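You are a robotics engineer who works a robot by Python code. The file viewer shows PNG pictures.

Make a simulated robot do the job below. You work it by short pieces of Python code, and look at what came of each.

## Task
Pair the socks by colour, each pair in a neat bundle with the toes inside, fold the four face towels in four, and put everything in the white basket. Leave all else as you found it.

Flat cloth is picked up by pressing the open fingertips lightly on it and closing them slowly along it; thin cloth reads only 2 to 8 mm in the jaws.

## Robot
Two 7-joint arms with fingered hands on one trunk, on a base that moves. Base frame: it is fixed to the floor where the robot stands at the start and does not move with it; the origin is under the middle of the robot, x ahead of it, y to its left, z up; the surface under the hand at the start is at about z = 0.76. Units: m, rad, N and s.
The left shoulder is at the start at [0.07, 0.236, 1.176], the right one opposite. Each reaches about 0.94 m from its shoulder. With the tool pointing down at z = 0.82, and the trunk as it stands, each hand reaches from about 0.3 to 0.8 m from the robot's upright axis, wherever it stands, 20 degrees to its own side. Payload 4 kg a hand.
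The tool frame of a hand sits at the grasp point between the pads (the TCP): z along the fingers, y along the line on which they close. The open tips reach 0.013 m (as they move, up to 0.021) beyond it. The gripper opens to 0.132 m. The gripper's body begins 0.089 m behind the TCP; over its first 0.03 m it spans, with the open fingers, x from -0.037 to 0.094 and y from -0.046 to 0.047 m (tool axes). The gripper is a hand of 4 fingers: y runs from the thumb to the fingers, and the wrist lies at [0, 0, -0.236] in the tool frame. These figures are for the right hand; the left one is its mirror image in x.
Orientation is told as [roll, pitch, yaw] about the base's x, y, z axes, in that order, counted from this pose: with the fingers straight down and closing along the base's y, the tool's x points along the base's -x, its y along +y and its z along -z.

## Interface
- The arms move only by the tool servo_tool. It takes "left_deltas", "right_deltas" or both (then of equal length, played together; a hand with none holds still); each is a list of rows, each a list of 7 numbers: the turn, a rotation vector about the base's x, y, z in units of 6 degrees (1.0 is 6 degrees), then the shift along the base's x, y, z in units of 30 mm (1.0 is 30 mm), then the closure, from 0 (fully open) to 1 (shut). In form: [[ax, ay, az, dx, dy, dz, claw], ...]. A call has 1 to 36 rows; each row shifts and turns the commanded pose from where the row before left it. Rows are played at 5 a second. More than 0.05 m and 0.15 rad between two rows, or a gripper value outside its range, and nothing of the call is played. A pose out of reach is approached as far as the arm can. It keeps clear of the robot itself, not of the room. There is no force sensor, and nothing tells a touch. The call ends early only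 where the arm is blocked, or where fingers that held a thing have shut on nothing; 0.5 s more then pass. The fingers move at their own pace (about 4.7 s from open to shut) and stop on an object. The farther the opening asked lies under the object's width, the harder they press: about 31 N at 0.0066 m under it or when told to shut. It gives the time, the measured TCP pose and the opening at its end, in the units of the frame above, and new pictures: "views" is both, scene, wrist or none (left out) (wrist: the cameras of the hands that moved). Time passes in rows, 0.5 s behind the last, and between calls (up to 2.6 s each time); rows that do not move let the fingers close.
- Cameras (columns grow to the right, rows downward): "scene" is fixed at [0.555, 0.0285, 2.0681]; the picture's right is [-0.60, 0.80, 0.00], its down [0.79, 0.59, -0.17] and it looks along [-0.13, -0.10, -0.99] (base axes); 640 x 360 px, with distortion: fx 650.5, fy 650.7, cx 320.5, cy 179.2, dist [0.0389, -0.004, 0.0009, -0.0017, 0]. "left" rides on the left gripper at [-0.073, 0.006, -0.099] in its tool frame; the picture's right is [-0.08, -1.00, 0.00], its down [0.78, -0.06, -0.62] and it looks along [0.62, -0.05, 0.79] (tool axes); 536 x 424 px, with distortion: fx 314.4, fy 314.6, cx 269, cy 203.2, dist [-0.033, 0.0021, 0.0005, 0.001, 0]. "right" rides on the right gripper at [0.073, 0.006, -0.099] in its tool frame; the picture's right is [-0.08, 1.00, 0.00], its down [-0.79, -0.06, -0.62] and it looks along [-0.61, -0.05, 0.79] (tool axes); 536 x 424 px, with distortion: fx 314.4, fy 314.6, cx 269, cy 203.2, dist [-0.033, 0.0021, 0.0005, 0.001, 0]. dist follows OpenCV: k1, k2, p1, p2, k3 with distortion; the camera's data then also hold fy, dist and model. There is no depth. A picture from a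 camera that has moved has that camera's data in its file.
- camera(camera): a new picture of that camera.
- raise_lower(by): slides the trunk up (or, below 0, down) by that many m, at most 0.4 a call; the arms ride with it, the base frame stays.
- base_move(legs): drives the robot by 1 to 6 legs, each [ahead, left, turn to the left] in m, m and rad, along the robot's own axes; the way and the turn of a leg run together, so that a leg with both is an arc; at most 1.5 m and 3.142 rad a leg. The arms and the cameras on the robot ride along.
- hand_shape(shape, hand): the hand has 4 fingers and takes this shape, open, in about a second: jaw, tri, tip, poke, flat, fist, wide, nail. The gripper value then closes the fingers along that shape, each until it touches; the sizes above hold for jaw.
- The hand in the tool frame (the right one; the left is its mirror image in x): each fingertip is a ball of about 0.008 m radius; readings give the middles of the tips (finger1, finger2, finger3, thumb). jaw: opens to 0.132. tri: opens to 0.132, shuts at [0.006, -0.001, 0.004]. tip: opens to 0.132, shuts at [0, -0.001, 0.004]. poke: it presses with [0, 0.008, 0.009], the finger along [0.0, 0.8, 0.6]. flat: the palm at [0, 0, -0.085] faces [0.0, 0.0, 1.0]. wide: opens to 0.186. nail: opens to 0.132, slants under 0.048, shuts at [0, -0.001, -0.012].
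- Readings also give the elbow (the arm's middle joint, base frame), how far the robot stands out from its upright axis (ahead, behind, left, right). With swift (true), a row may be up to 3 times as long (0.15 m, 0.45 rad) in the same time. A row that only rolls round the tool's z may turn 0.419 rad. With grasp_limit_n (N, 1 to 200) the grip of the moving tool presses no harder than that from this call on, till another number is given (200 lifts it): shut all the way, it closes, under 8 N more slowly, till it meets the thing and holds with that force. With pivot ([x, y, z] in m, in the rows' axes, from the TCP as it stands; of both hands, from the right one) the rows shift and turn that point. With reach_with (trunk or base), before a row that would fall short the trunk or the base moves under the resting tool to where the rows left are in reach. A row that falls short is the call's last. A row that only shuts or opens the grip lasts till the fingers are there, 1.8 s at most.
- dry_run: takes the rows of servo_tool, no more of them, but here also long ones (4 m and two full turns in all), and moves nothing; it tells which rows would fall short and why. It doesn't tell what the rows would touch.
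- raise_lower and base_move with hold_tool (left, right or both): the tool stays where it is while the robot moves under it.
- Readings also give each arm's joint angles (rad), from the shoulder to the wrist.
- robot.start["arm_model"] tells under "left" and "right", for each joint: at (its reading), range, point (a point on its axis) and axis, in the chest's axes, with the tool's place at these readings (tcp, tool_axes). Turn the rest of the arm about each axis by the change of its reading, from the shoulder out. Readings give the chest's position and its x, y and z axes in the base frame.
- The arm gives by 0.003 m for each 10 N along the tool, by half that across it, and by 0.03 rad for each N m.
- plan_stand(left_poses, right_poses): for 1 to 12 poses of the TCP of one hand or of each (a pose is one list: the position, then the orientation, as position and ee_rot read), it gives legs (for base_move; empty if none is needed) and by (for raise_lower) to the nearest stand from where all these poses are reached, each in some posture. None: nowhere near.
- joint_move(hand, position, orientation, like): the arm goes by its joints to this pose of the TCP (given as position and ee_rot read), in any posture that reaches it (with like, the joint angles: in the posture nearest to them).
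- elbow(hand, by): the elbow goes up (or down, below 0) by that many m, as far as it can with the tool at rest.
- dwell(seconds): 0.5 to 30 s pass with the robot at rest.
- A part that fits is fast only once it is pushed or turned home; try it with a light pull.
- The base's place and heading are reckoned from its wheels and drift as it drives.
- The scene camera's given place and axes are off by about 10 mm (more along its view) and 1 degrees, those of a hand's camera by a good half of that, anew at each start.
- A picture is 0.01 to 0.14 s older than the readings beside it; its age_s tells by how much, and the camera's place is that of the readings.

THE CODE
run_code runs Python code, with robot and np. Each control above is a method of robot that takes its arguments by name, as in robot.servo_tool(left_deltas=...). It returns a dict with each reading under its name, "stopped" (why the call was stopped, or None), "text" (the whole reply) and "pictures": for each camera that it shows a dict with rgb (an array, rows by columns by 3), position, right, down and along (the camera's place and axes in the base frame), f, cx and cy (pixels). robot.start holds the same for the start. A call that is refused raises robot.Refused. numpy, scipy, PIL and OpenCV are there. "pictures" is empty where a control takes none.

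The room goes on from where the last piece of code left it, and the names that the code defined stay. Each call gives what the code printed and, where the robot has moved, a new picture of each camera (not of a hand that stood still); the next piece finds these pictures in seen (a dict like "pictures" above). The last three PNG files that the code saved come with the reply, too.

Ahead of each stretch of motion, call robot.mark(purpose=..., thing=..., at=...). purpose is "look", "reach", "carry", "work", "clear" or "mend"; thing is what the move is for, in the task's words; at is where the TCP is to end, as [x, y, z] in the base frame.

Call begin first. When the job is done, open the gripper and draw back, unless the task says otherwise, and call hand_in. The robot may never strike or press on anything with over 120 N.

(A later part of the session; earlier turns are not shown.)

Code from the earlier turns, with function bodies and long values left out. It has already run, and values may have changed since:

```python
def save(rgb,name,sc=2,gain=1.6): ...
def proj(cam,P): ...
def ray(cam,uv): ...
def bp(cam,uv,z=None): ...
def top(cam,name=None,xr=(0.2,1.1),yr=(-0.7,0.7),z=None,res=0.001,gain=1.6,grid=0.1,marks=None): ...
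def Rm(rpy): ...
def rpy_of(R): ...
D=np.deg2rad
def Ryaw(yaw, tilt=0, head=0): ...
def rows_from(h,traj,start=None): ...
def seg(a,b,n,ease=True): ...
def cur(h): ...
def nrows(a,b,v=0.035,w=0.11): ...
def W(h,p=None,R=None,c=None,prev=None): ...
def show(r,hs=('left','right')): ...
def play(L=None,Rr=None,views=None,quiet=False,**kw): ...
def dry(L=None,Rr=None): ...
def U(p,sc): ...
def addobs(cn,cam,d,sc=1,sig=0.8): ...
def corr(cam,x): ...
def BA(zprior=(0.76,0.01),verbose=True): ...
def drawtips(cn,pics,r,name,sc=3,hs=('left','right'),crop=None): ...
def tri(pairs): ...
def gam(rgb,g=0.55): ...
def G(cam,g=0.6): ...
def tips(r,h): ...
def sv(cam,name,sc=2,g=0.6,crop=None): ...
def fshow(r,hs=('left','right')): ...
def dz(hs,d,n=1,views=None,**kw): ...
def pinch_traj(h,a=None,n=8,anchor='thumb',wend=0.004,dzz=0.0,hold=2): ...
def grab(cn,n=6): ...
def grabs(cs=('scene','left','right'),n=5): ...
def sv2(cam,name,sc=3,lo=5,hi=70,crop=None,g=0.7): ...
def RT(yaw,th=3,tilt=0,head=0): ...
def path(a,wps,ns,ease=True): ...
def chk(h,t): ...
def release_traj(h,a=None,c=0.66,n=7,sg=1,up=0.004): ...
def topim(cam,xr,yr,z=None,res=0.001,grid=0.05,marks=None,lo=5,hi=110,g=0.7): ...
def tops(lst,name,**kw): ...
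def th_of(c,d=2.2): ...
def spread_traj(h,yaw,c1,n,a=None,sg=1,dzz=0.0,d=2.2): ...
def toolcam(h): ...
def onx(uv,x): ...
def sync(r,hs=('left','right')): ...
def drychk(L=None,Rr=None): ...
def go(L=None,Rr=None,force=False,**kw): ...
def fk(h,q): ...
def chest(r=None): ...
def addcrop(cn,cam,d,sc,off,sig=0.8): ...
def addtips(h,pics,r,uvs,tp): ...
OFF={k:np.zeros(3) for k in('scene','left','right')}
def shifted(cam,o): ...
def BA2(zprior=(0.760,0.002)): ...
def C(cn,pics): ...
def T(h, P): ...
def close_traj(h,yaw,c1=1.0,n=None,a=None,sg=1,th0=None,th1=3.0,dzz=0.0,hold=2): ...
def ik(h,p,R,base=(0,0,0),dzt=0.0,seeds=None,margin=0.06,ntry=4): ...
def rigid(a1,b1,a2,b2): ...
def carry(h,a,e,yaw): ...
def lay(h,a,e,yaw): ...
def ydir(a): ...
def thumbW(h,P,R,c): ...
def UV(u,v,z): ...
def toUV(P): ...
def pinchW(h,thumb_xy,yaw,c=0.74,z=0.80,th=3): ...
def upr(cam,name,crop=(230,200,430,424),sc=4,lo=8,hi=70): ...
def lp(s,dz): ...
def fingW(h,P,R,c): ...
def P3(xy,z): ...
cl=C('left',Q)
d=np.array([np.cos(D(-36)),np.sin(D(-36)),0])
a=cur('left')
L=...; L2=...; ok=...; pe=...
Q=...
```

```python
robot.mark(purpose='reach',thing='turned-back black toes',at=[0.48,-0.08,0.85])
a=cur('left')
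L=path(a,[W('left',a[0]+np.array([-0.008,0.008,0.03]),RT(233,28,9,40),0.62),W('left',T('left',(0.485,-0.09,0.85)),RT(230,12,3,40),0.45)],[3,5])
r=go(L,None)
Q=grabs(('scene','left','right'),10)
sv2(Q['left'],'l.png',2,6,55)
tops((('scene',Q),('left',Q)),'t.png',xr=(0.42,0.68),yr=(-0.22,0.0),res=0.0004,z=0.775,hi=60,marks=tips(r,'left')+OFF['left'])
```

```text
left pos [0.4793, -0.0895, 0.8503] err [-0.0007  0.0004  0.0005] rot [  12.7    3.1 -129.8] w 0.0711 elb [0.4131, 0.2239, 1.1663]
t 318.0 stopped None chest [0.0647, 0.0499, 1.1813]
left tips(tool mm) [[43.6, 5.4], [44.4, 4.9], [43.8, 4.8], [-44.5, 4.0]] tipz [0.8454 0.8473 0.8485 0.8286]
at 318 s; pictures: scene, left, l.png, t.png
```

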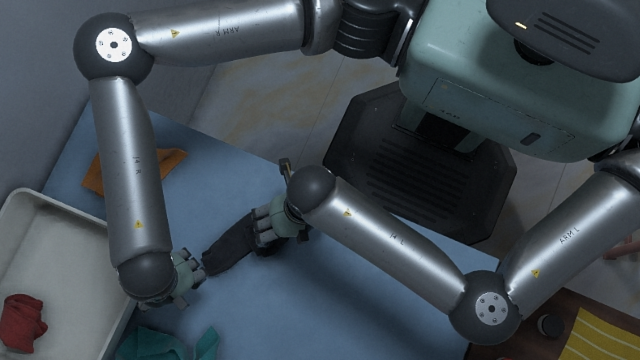

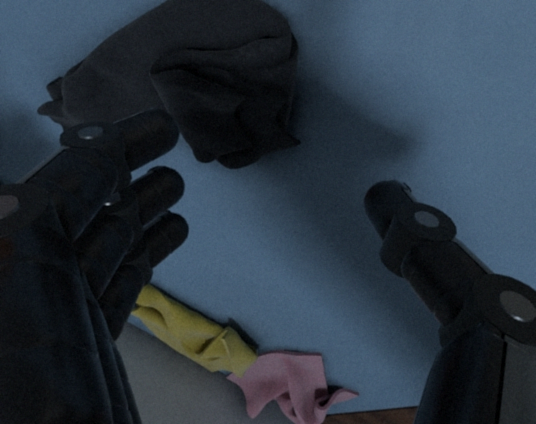

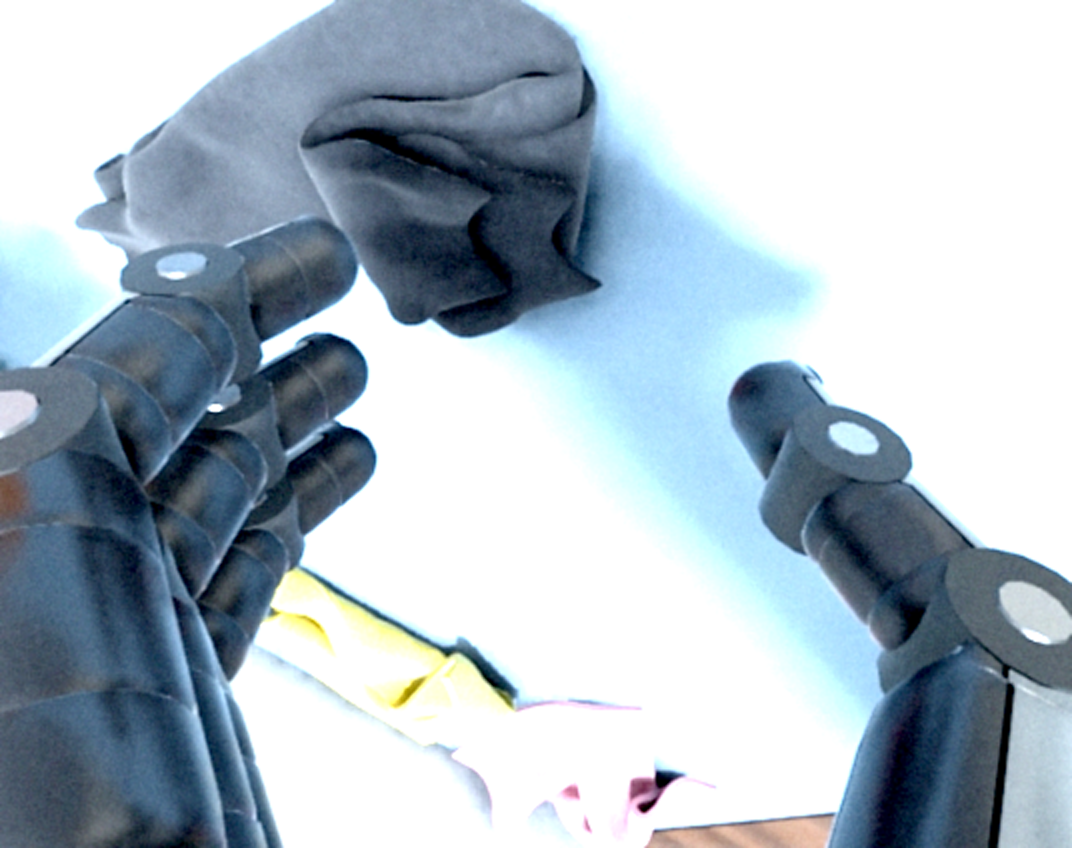

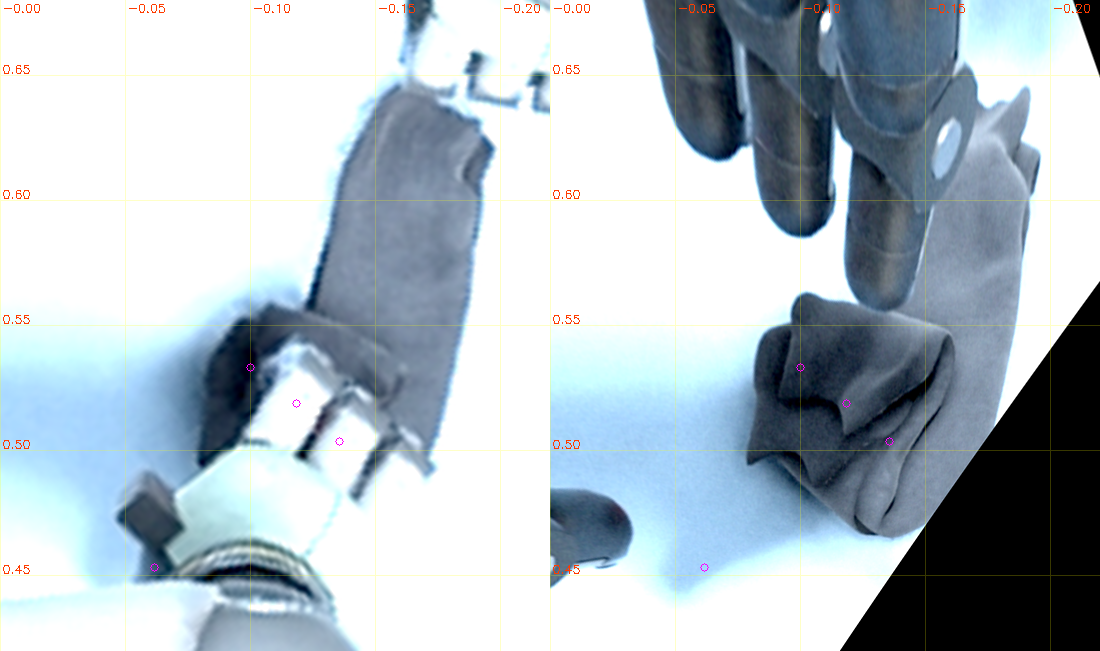

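```python
robot.mark(purpose='reach',thing='cuffs of the black socks',at=[0.60,-0.158,0.775])
a=cur('left'); b=cur('right')
L=path(a,[W('left',(0.52,0.0,0.89),RT(212,6),0.5),W('left',(0.63,0.14,0.91),RT(190,2),0.6)],[5,7])
t=[b]*4+seg(b,pinchW('right',(0.618,-0.163),82,0.76,0.80,3),8)
r=go(L,t)
Q=grabs(('scene','left','right'),10)
sv2(Q['right'],'r.png',2,6,55); sv2(Q['left'],'l.png',2,6,130)
tops((('scene',Q),('right',Q)),'t.png',xr=(0.44,0.68),yr=(-0.22,-0.04),res=0.0004,z=0.767,hi=60,marks=tips(r,'right')+OFF['right'])
```

```text
left pos [0.6297, 0.1403, 0.9116] err [-0.0003  0.0003  0.0016] rot [   1.8   -0.2 -170.2] w 0.0513 elb [0.4009, 0.3302, 1.2909]
right pos [0.5901, -0.1541, 0.8013] err [-0.002   0.0008  0.0013] rot [ 2.8 -0.1 82. ] w 0.033 elb [0.4549, -0.3759, 1.22]
t 320.8 stopped None chest [0.065, 0.0509, 1.1793]
left tips(tool mm) [[33.5, 5.3], [34.4, 4.7], [33.9, 5.1], [-35.0, 3.0]] tipz [0.8994 0.9    0.8995 0.8995]
right tips(tool mm) [[23.8, 5.3], [24.3, 4.9], [23.2, 5.1], [-26.0, 4.5]] tipz [0.7891 0.7896 0.7894 0.7875]
at 321 s; pictures: scene, right, left, r.png, l.png, t.png
```

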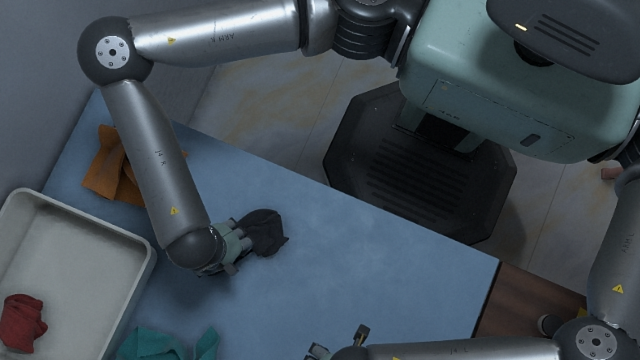

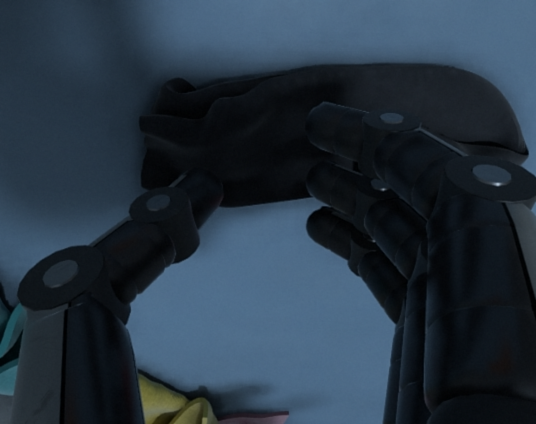

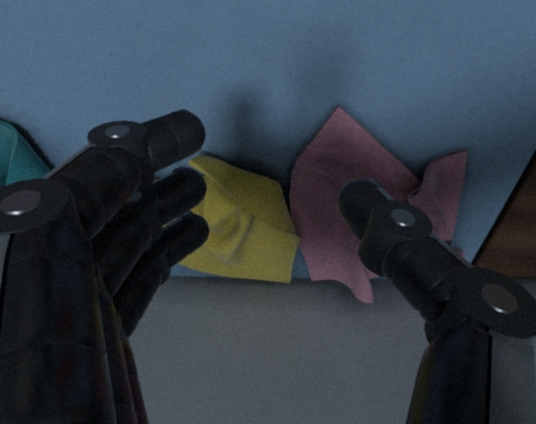

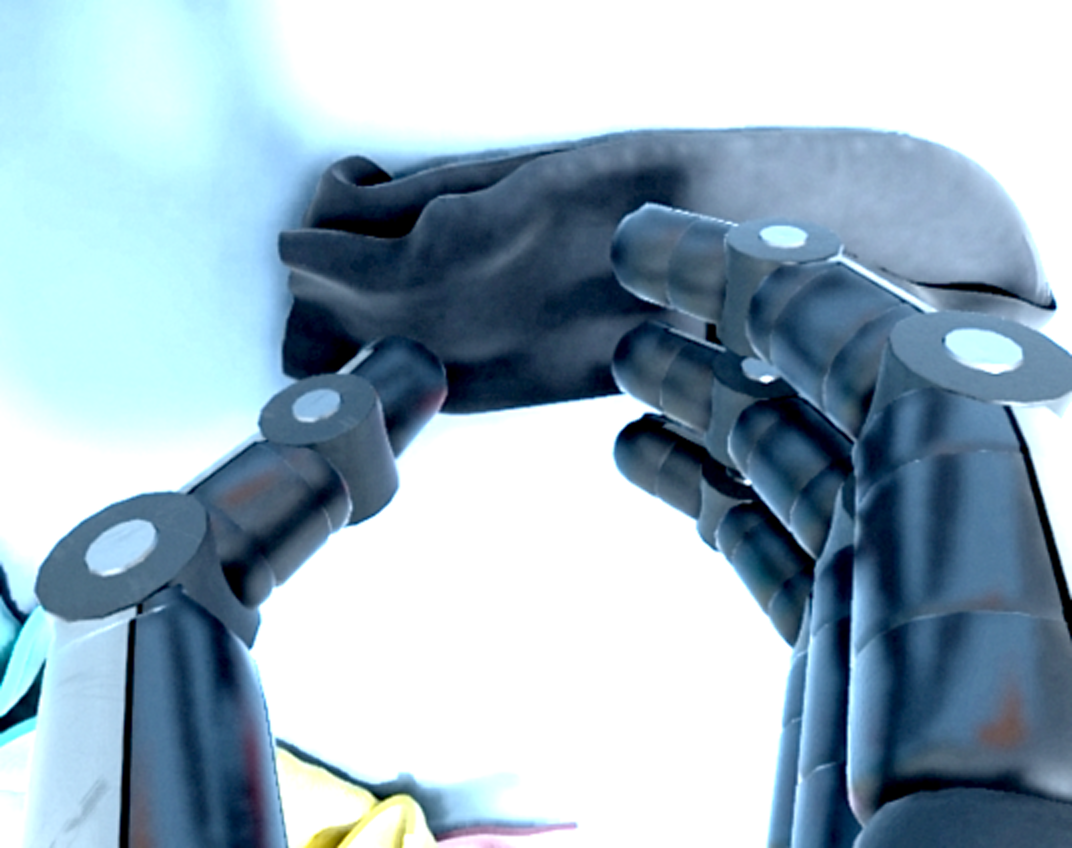

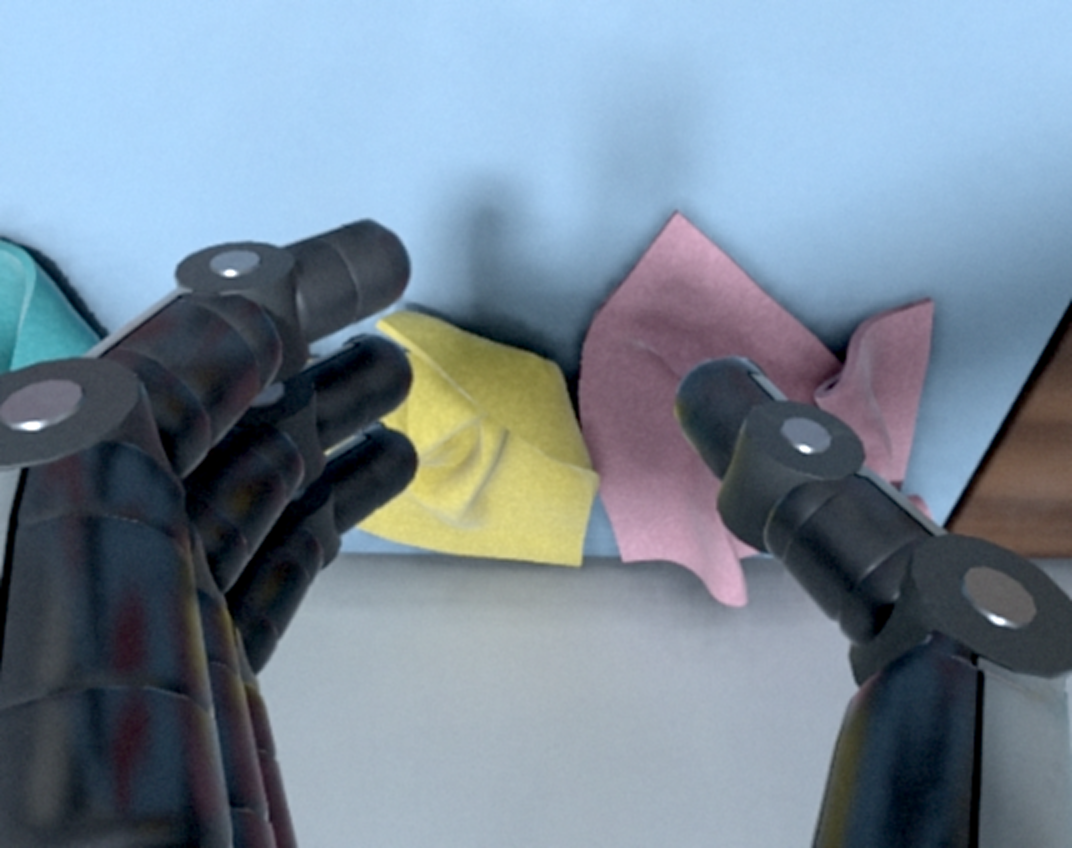

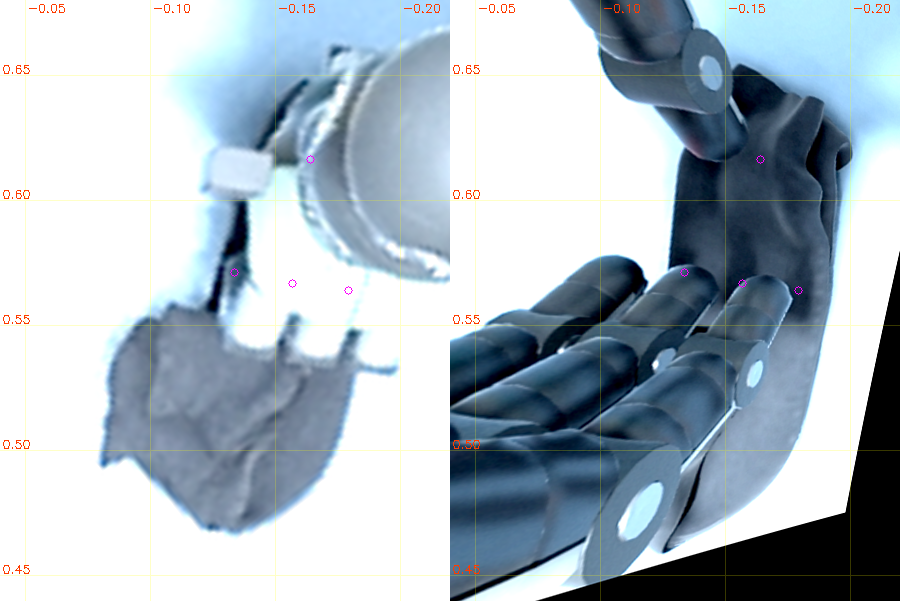

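```python
b=cur('right')
w=pinchW('right',(0.626,-0.166),81,0.76,0.772,3)
t=seg(b,w,4); t+=[t[-1]]
t+=close_traj('right',81,a=t[-1],n=6,sg=-0.3,th1=5,dzz=-0.001)
r=go(None,t,grasp_limit_n=12)
robot.mark(purpose='work',thing='fold the black cuffs over the toes',at=[0.51,-0.10,0.81])
b=cur('right')
t=path(b,[W('right',T('right',(0.582,-0.155,0.805)),RT(77,4),1.0),W('right',T('right',(0.556,-0.138,0.822)),RT(68,0),1.0)],[3,3])
r=go(None,t)
Q=grabs(('scene','right'),10)
sv2(Q['right'],'r.png',2,6,55)
```

```text
right pos [0.5949, -0.1561, 0.7738] err [-0.0014  0.0008  0.0028] rot [ 4.6 -0.1 80.8] w 0.0112 elb [0.464, -0.366, 1.21]
t 323.8 stopped None chest [0.0644, 0.0513, 1.1794]
right tips(tool mm) [[8.9, 3.2], [12.6, 3.8], [9.9, 3.5], [-7.6, 0.2]] tipz [0.7633 0.763  0.7631 0.765 ]
right pos [0.5538, -0.1323, 0.8238] err [-0.0019  0.0002  0.0014] rot [ 0.2 -0.1 67.9] w 0.0054 elb [0.449, -0.3821, 1.226]
t 325.5 stopped None chest [0.0647, 0.051, 1.1793]
right tips(tool mm) [[6.4, 3.1], [12.3, 5.1], [5.0, 2.3], [-7.0, 0.9]] tipz [0.8127 0.8107 0.8136 0.8149]
at 325 s; pictures: scene, right, r.png
```

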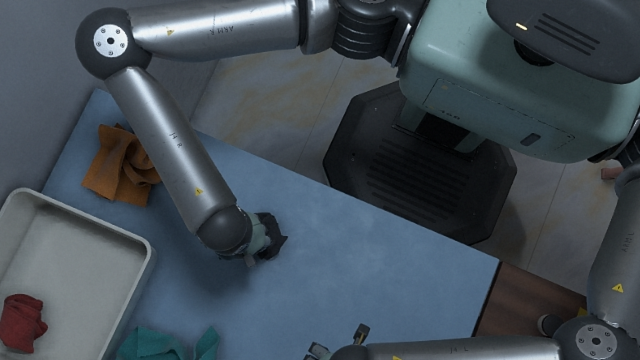

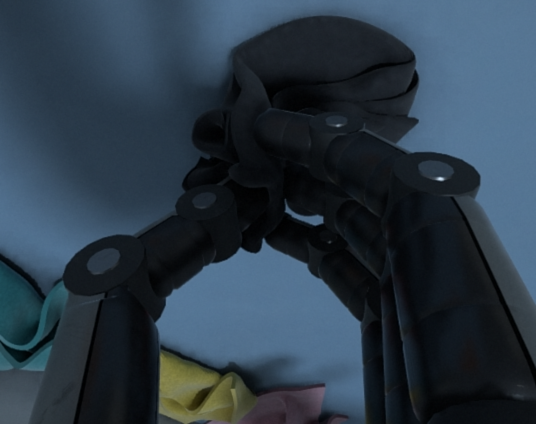

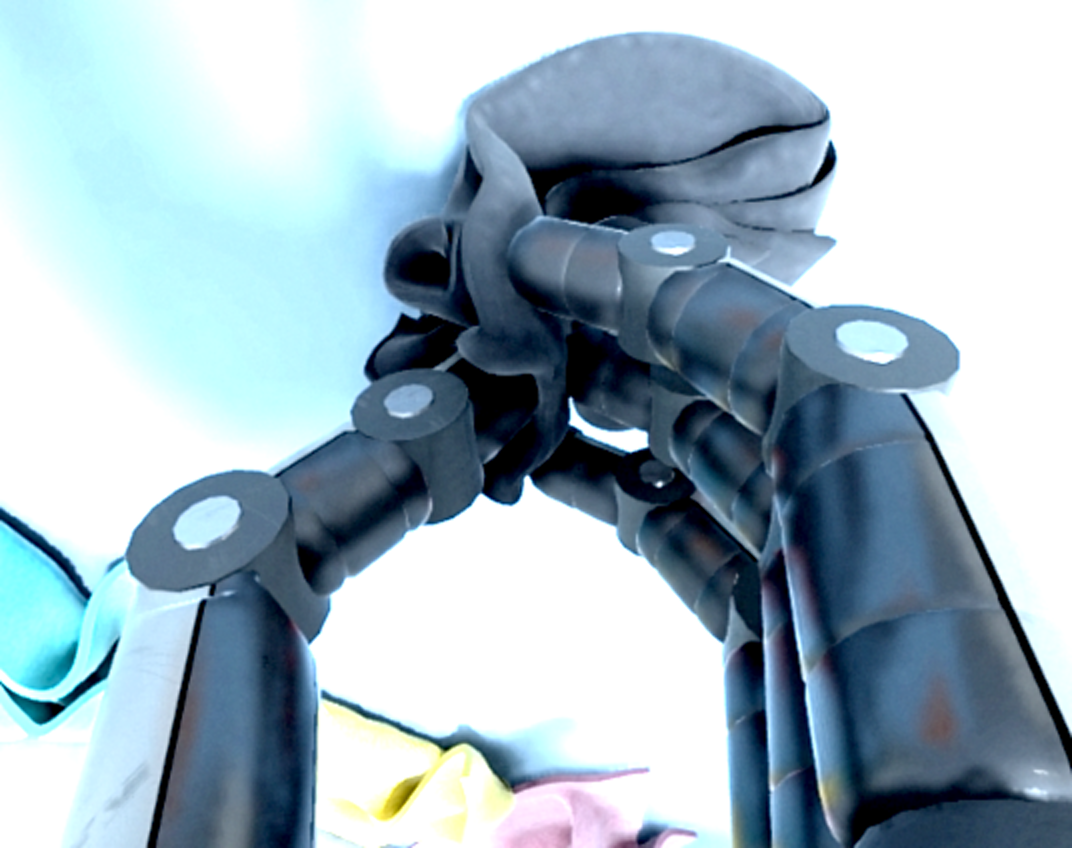

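```python
b=cur('right'); y=np.array([np.cos(D(142)),np.sin(D(142)),0])
t=path(b,[W('right',T('right',(0.527,-0.113,0.815)),RT(57,-4),1.0),W('right',T('right',(0.512,-0.101,0.802)),RT(52,-4),1.0)],[3,3])
p1=t[-1][0]
for i in range(1,7):
    c=1-0.3*i/6
    t.append((p1+y*(0.132*(1-c)/2+0.010*i/6),RT(52,-4+4*i/6),c))
e=t[-1]
t+=path(e,[W('right',e[0]+np.array([0.0,0,0.04]),RT(52,2),0.6),W('right',T('right',(0.525,-0.112,0.84)),RT(54,8),0.5)],[3,4])
r=go(None,t)
Q=grabs(('scene','right'),10)
sv2(Q['right'],'r.png',2,6,55)
tops((('scene',Q),('right',Q)),'t.png',xr=(0.42,0.62),yr=(-0.20,-0.02),res=0.0004,z=0.79,hi=60,marks=tips(r,'right')+OFF['right'])
```

```text
right pos [0.523, -0.1062, 0.8418] err [-0.0017  0.0003  0.0014] rot [ 8.2  0.1 54. ] w 0.0636 elb [0.4469, -0.3838, 1.229]
t 329.8 stopped None chest [0.0646, 0.0513, 1.1802]
right tips(tool mm) [[40.1, 5.2], [39.9, 5.4], [40.9, 5.0], [-40.9, 3.4]] tipz [0.8344 0.8341 0.8346 0.8246]
at 330 s; pictures: scene, right, r.png, t.png
```

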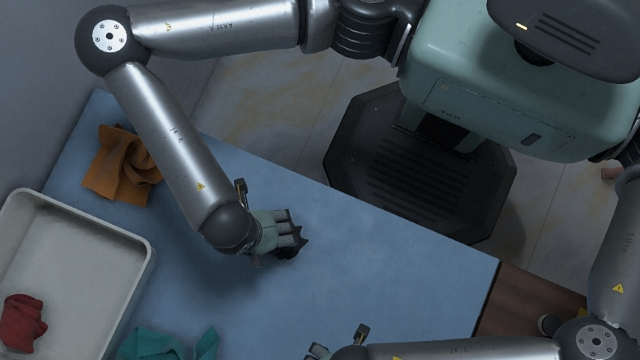

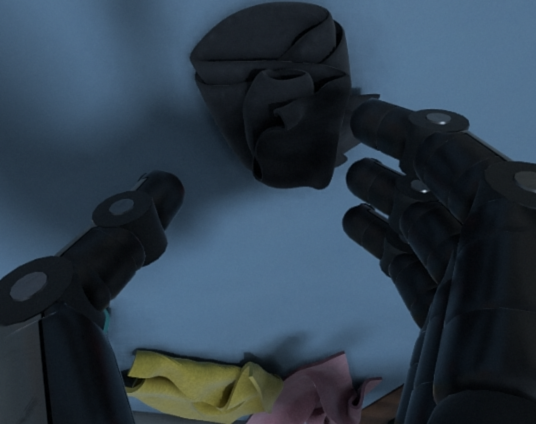

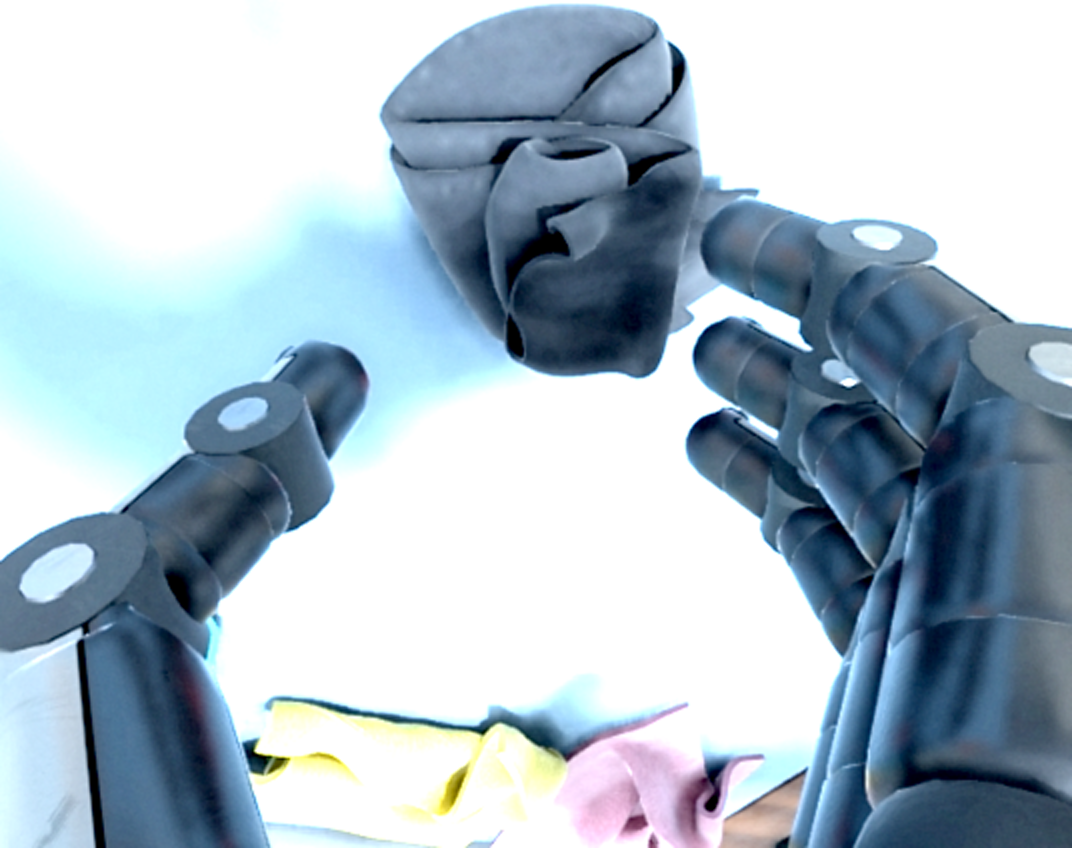

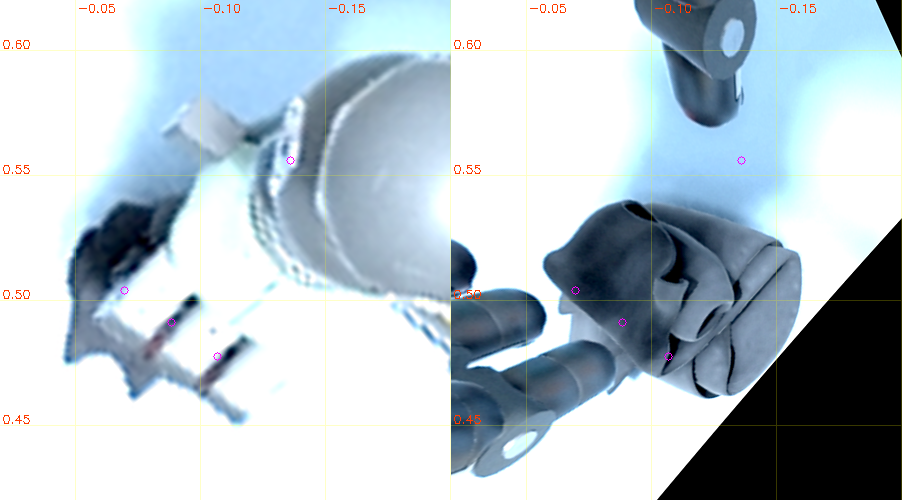

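```python
Qa=Q
robot.mark(purpose='work',thing='tuck the black toes in',at=[0.515,-0.09,0.775])
b=cur('right'); R=RT(57,0)
t=path(b,[fingW('right',(0.452,-0.050,0.815),R,0.25),fingW('right',(0.455,-0.052,0.786),R,0.27)],[4,3])
t+=path(t[-1],[fingW('right',(0.470,-0.062,0.774),R,0.44),fingW('right',(0.490,-0.075,0.771),R,0.66)],[4,5])
t+=[t[-1]]
t+=path(t[-1],[fingW('right',(0.474,-0.064,0.778),R,0.46),fingW('right',(0.468,-0.060,0.835),RT(57,10),0.38)],[4,4])
r=go(None,t,grasp_limit_n=6)
Q=grabs(('scene','right'),10)
sv2(Q['right'],'r.png',2,6,55)
tops((('scene',Q),('right',Q)),'t.png',xr=(0.42,0.62),yr=(-0.20,-0.02),res=0.0004,z=0.79,hi=60,marks=tips(r,'right')+OFF['right'])
```

```text
right pos [0.5076, -0.0807, 0.8313] err [-0.0013  0.001   0.0017] rot [10.   0.2 56.9] w 0.0782 elb [0.4619, -0.367, 1.223]
t 335.3 stopped None chest [0.0647, 0.0513, 1.1804]
right tips(tool mm) [[48.2, 5.5], [47.9, 5.0], [47.5, 5.8], [-50.8, 2.7]] tipz [0.8264 0.8267 0.8258 0.8118]
at 336 s; pictures: scene, right, r.png, t.png
```

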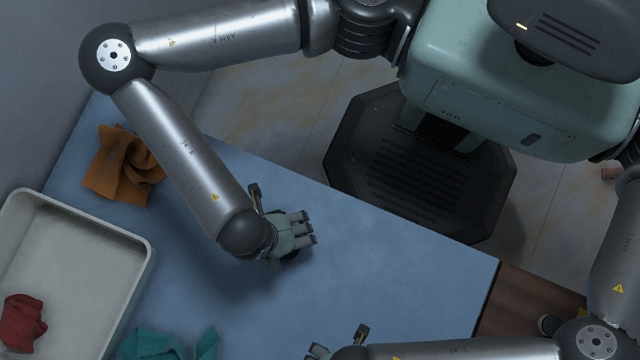

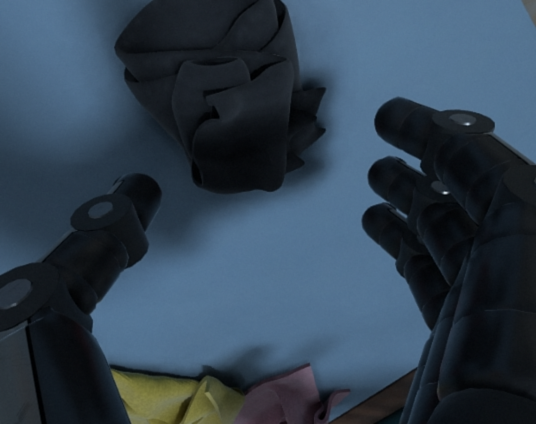

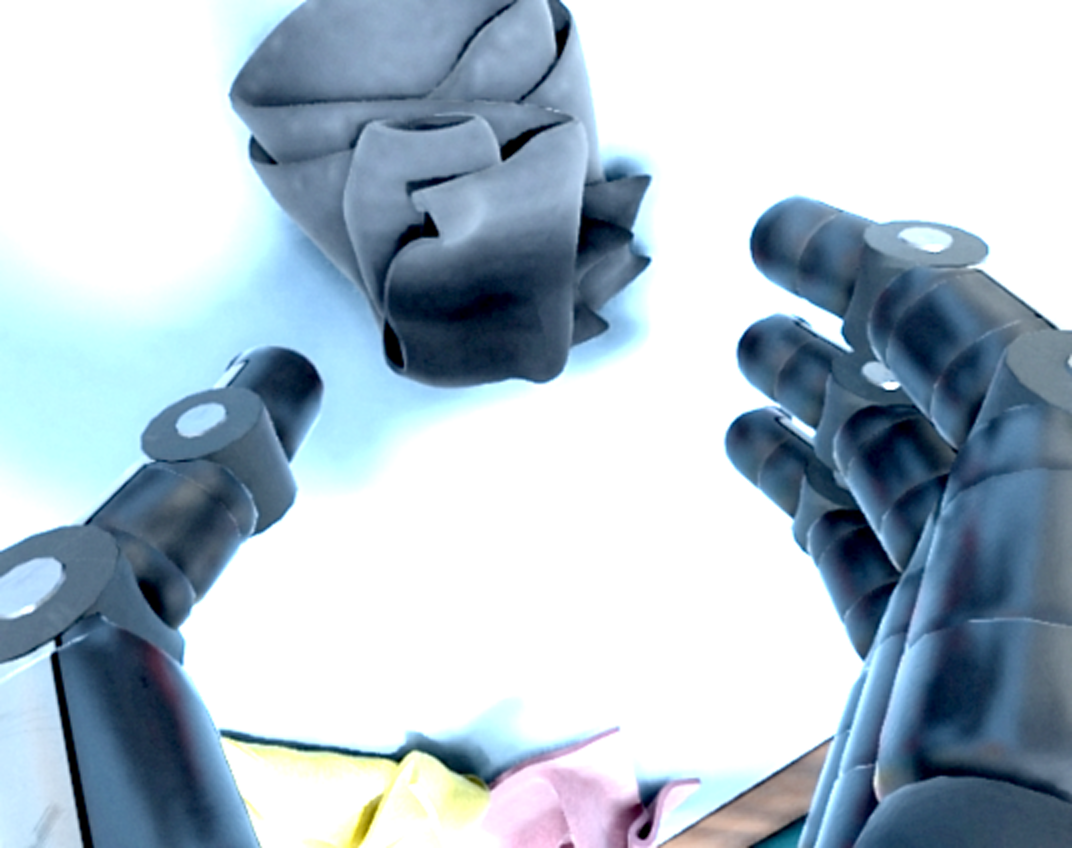

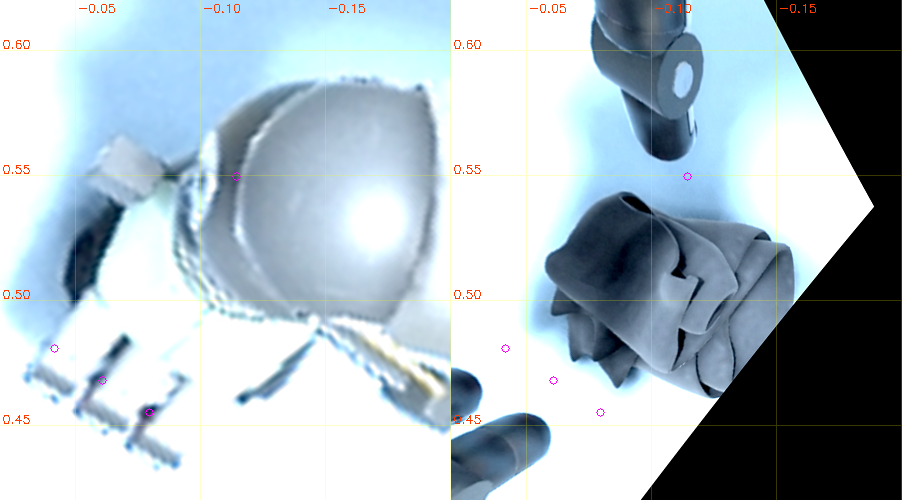

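```python
ca=C('right',Qa); cb=C('right',Q)
for n,ua,ub in (('hem corner',(548,222),(413,197)),('left curl',(515,335),(395,350)),('apex left',(655,372),(555,378)),('loop',(575,150),(435,122)),('apex right',(697,150),(580,120)),('far fold right',(383,115),(231,95))):
    print(n,np.round(tri([(ca,np.array(ua)/2),(cb,np.array(ub)/2)]),3))
```

```text
hem corner [ 0.505 -0.123  0.812]
left curl [ 0.533 -0.099  0.8  ]
apex left [ 0.512 -0.064  0.801]
loop [ 0.492 -0.131  0.814]
apex right [ 0.473 -0.115  0.816]
far fold right [ 0.521 -0.156  0.785]
at 336 s; pictures: none, as the robot has not moved
```

```python
robot.mark(purpose='work',thing='smooth the black cuffs over the toes',at=[0.40,-0.015,0.81])
R=RT(54,14); c=0.40
b=cur('right')
t=path(b,[thumbW('right',(0.545,-0.126,0.810),R,c),thumbW('right',(0.524,-0.111,0.806),R,c),thumbW('right',(0.492,-0.088,0.811),R,c),thumbW('right',(0.462,-0.066,0.806),R,c),thumbW('right',(0.438,-0.049,0.792),R,c),thumbW('right',(0.428,-0.042,0.812),R,c)],[3,3,4,4,4,2])
r=go(None,t,quiet=True)
robot.mark(purpose='reach',thing='black sock bundle',at=[0.495,-0.085,0.85])
b=cur('right')
t=path(b,[W('right',T('right',(0.42,-0.035,0.855)),RT(55,8),0.3),W('right',T('right',(0.490,-0.088,0.85)),RT(56,2),0.1)],[3,5])
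r=go(None,t)
Q=grabs(('scene','right'),10)
sv2(Q['right'],'r.png',2,6,55)
tops((('scene',Q),('right',Q)),'t.png',xr=(0.40,0.60),yr=(-0.18,0.0),res=0.0004,z=0.78,hi=60,marks=tips(r,'right')+OFF['right'])
```

```text
right pos [0.4886, -0.0824, 0.8521] err [-0.0011  0.0001  0.0017] rot [ 2.4  0.1 56.1] w 0.1156 elb [0.463, -0.3599, 1.2389]
t 342.1 stopped None chest [0.0645, 0.0514, 1.1801]
right tips(tool mm) [[67.0, 4.5], [66.6, 5.3], [66.8, 5.5], [-68.3, 3.8]] tipz [0.8425 0.8416 0.8414 0.8374]
at 342 s; pictures: scene, right, r.png, t.png
```

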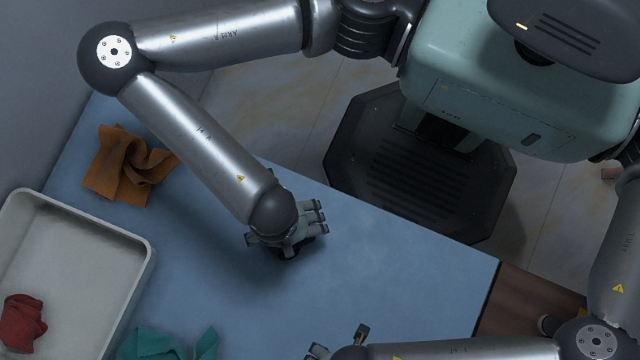

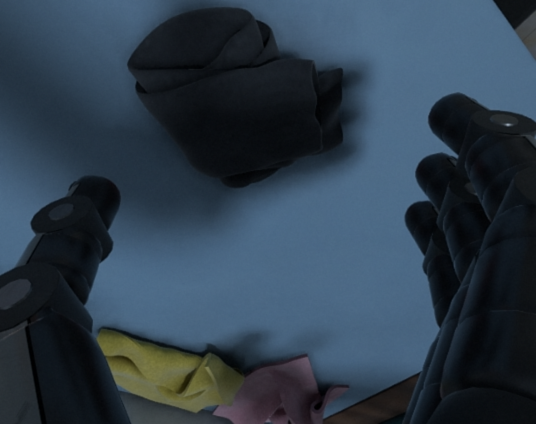

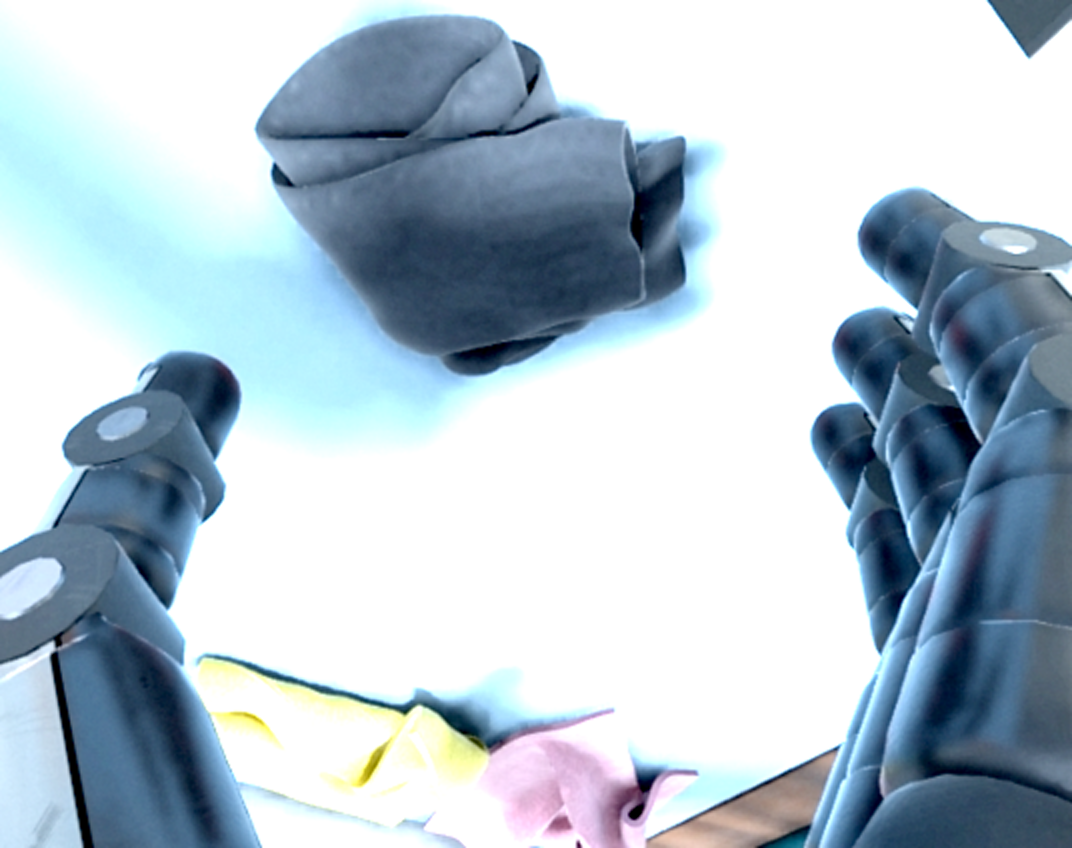

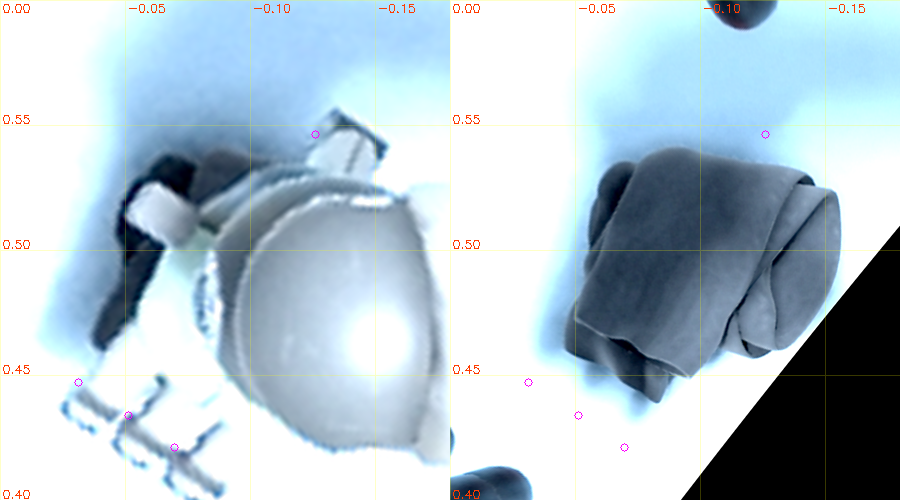

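```python
robot.mark(purpose='reach',thing='black sock bundle',at=[0.505,-0.085,0.777])
b=cur('right')
p=T('right',(0.506,-0.091,0.777))+np.array([0.001,0,0])
t=path(b,[W('right',p+np.array([0,0,0.03]),RT(65,1),0.27),W('right',p,RT(66,1),0.33)],[3,4])
for i in range(1,16):
    t.append((p+np.array([0.0,-0.001,0])*i/15,RT(66,1+2*i/15),0.33+0.67*i/15))
t+=[t[-1]]*2
r=go(None,t,grasp_limit_n=10)
robot.mark(purpose='carry',thing='black sock bundle',at=[0.905,-0.30,0.79])
b=cur('right')
t=seg(b,W('right',b[0]+np.array([0.025,-0.015,0.08]),RT(58,2),1.0),5)
r=go(None,t)
Q=grabs(('scene','right'),5)
sv2(Q['right'],'r.png',2,6,60)
```

```text
right pos [0.5049, -0.0855, 0.7792] err [-0.0018  0.001   0.0018] rot [ 2.6  0.1 66. ] w 0.0078 elb [0.4768, -0.3479, 1.2041]
t 347.4 stopped None chest [0.0643, 0.0511, 1.1815]
right tips(tool mm) [[8.6, 6.5], [16.3, 6.8], [6.2, 7.3], [-22.5, 4.9]] tipz [0.7651 0.7651 0.7641 0.7653]
right pos [0.5301, -0.1011, 0.8589] err [-0.0016  0.0004  0.0015] rot [ 2.1  0.1 58.1] w 0.0092 elb [0.4559, -0.367, 1.2498]
t 349.1 stopped None chest [0.0645, 0.0513, 1.1797]
right tips(tool mm) [[5.8, 5.8], [15.2, 5.1], [3.6, 5.3], [-19.9, 3.9]] tipz [0.8454 0.8464 0.8457 0.8463]
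at 350 s; pictures: scene, right, r.png
```

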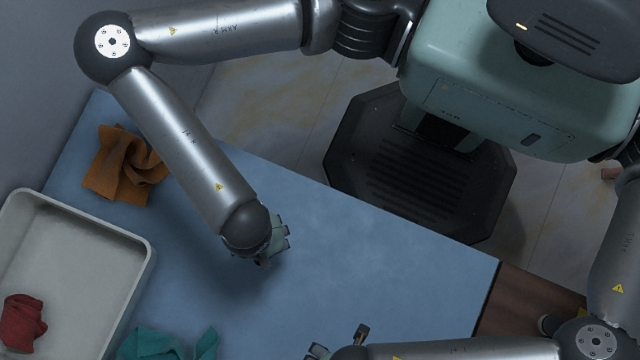

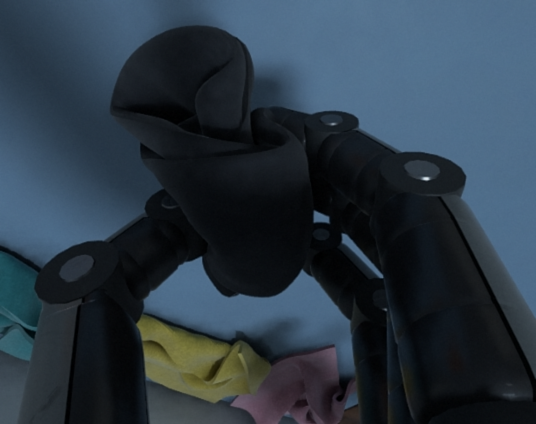

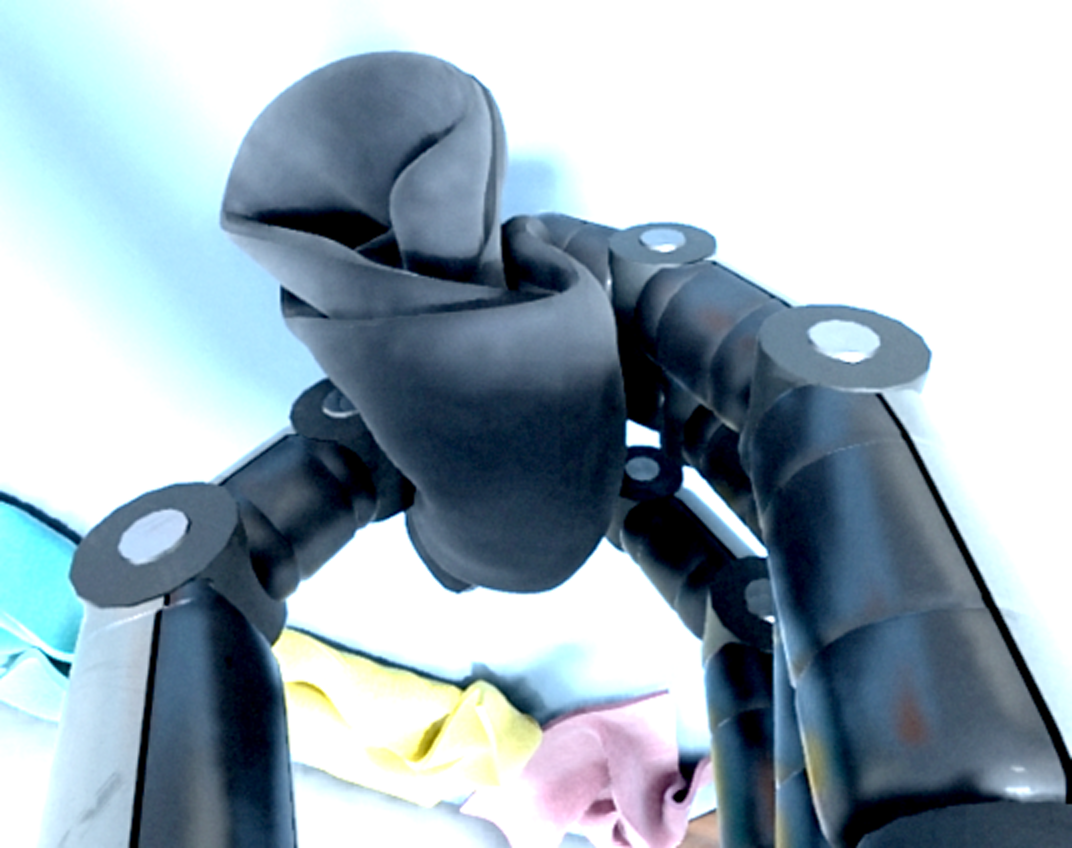

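```python
b=cur('right')
R=RT(13.5,0,21,8)
p=T('right',UV(0.818,-0.503,0.791))
t=path(b,[W('right',(0.64,-0.17,0.95),RT(42,1,5,0),1.0),W('right',(0.80,-0.27,0.955),RT(22,0,13,0),1.0),W('right',T('right',UV(0.80,-0.505,0.885)),RT(13.5,0,19,6),1.0),W('right',p,R,1.0)],[5,6,5,7])
r=go(None,t); print(r['stands out'])
robot.mark(purpose='clear',thing='black sock bundle',at=[0.86,-0.31,0.92])
vdir=UV(0,1,0); t=[]
for i in range(1,12):
    c=1-0.55*i/11
    t.append((p+vdir*0.004*i/11+np.array([0,0,-0.003*min(1,i/5)]),R,c))
t+=[t[-1]]
e=t[-1]
t+=path(e,[W('right',e[0]-R[:,2]*0.05,R,0.42),W('right',T('right',UV(0.755,-0.515,0.915)),RT(13.5,0,10,8),0.4)],[4,4])
r=go(None,t)
Q=grabs(('scene','right'),6)
sv2(Q['right'],'r.png',2,5,100)
tops((('scene',Q),('right',Q)),'t.png',xr=(0.80,1.0),yr=(-0.48,-0.2),res=0.0005,z=0.785,hi=80)
```

```text
right pos [0.9108, -0.2917, 0.793] err [-0.0017  0.001   0.0016] rot [ -2.2 -20.9  14. ] w 0.0088 elb [0.5121, -0.275, 1.1569]
t 355.2 stopped None chest [0.0655, 0.0507, 1.1806]
right tips(tool mm) [[5.8, 5.8], [15.2, 5.1], [3.6, 5.3], [-19.7, 3.2]] tipz [0.771  0.7798 0.7883 0.7826]
[0.78, 0.29, 0.3, 0.59]
right pos [0.8519, -0.318, 0.9165] err [-0.0022  0.001   0.0011] rot [-0.9 -9.7 13.4] w 0.0779 elb [0.5041, -0.2871, 1.236]
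t 362.8 stopped None chest [0.0655, 0.0507, 1.1806]
right tips(tool mm) [[47.0, 5.6], [47.3, 5.0], [47.5, 5.5], [-49.0, 3.2]] tipz [0.8982 0.9027 0.9061 0.9061]
at 363 s; pictures: scene, right, r.png, t.png
```

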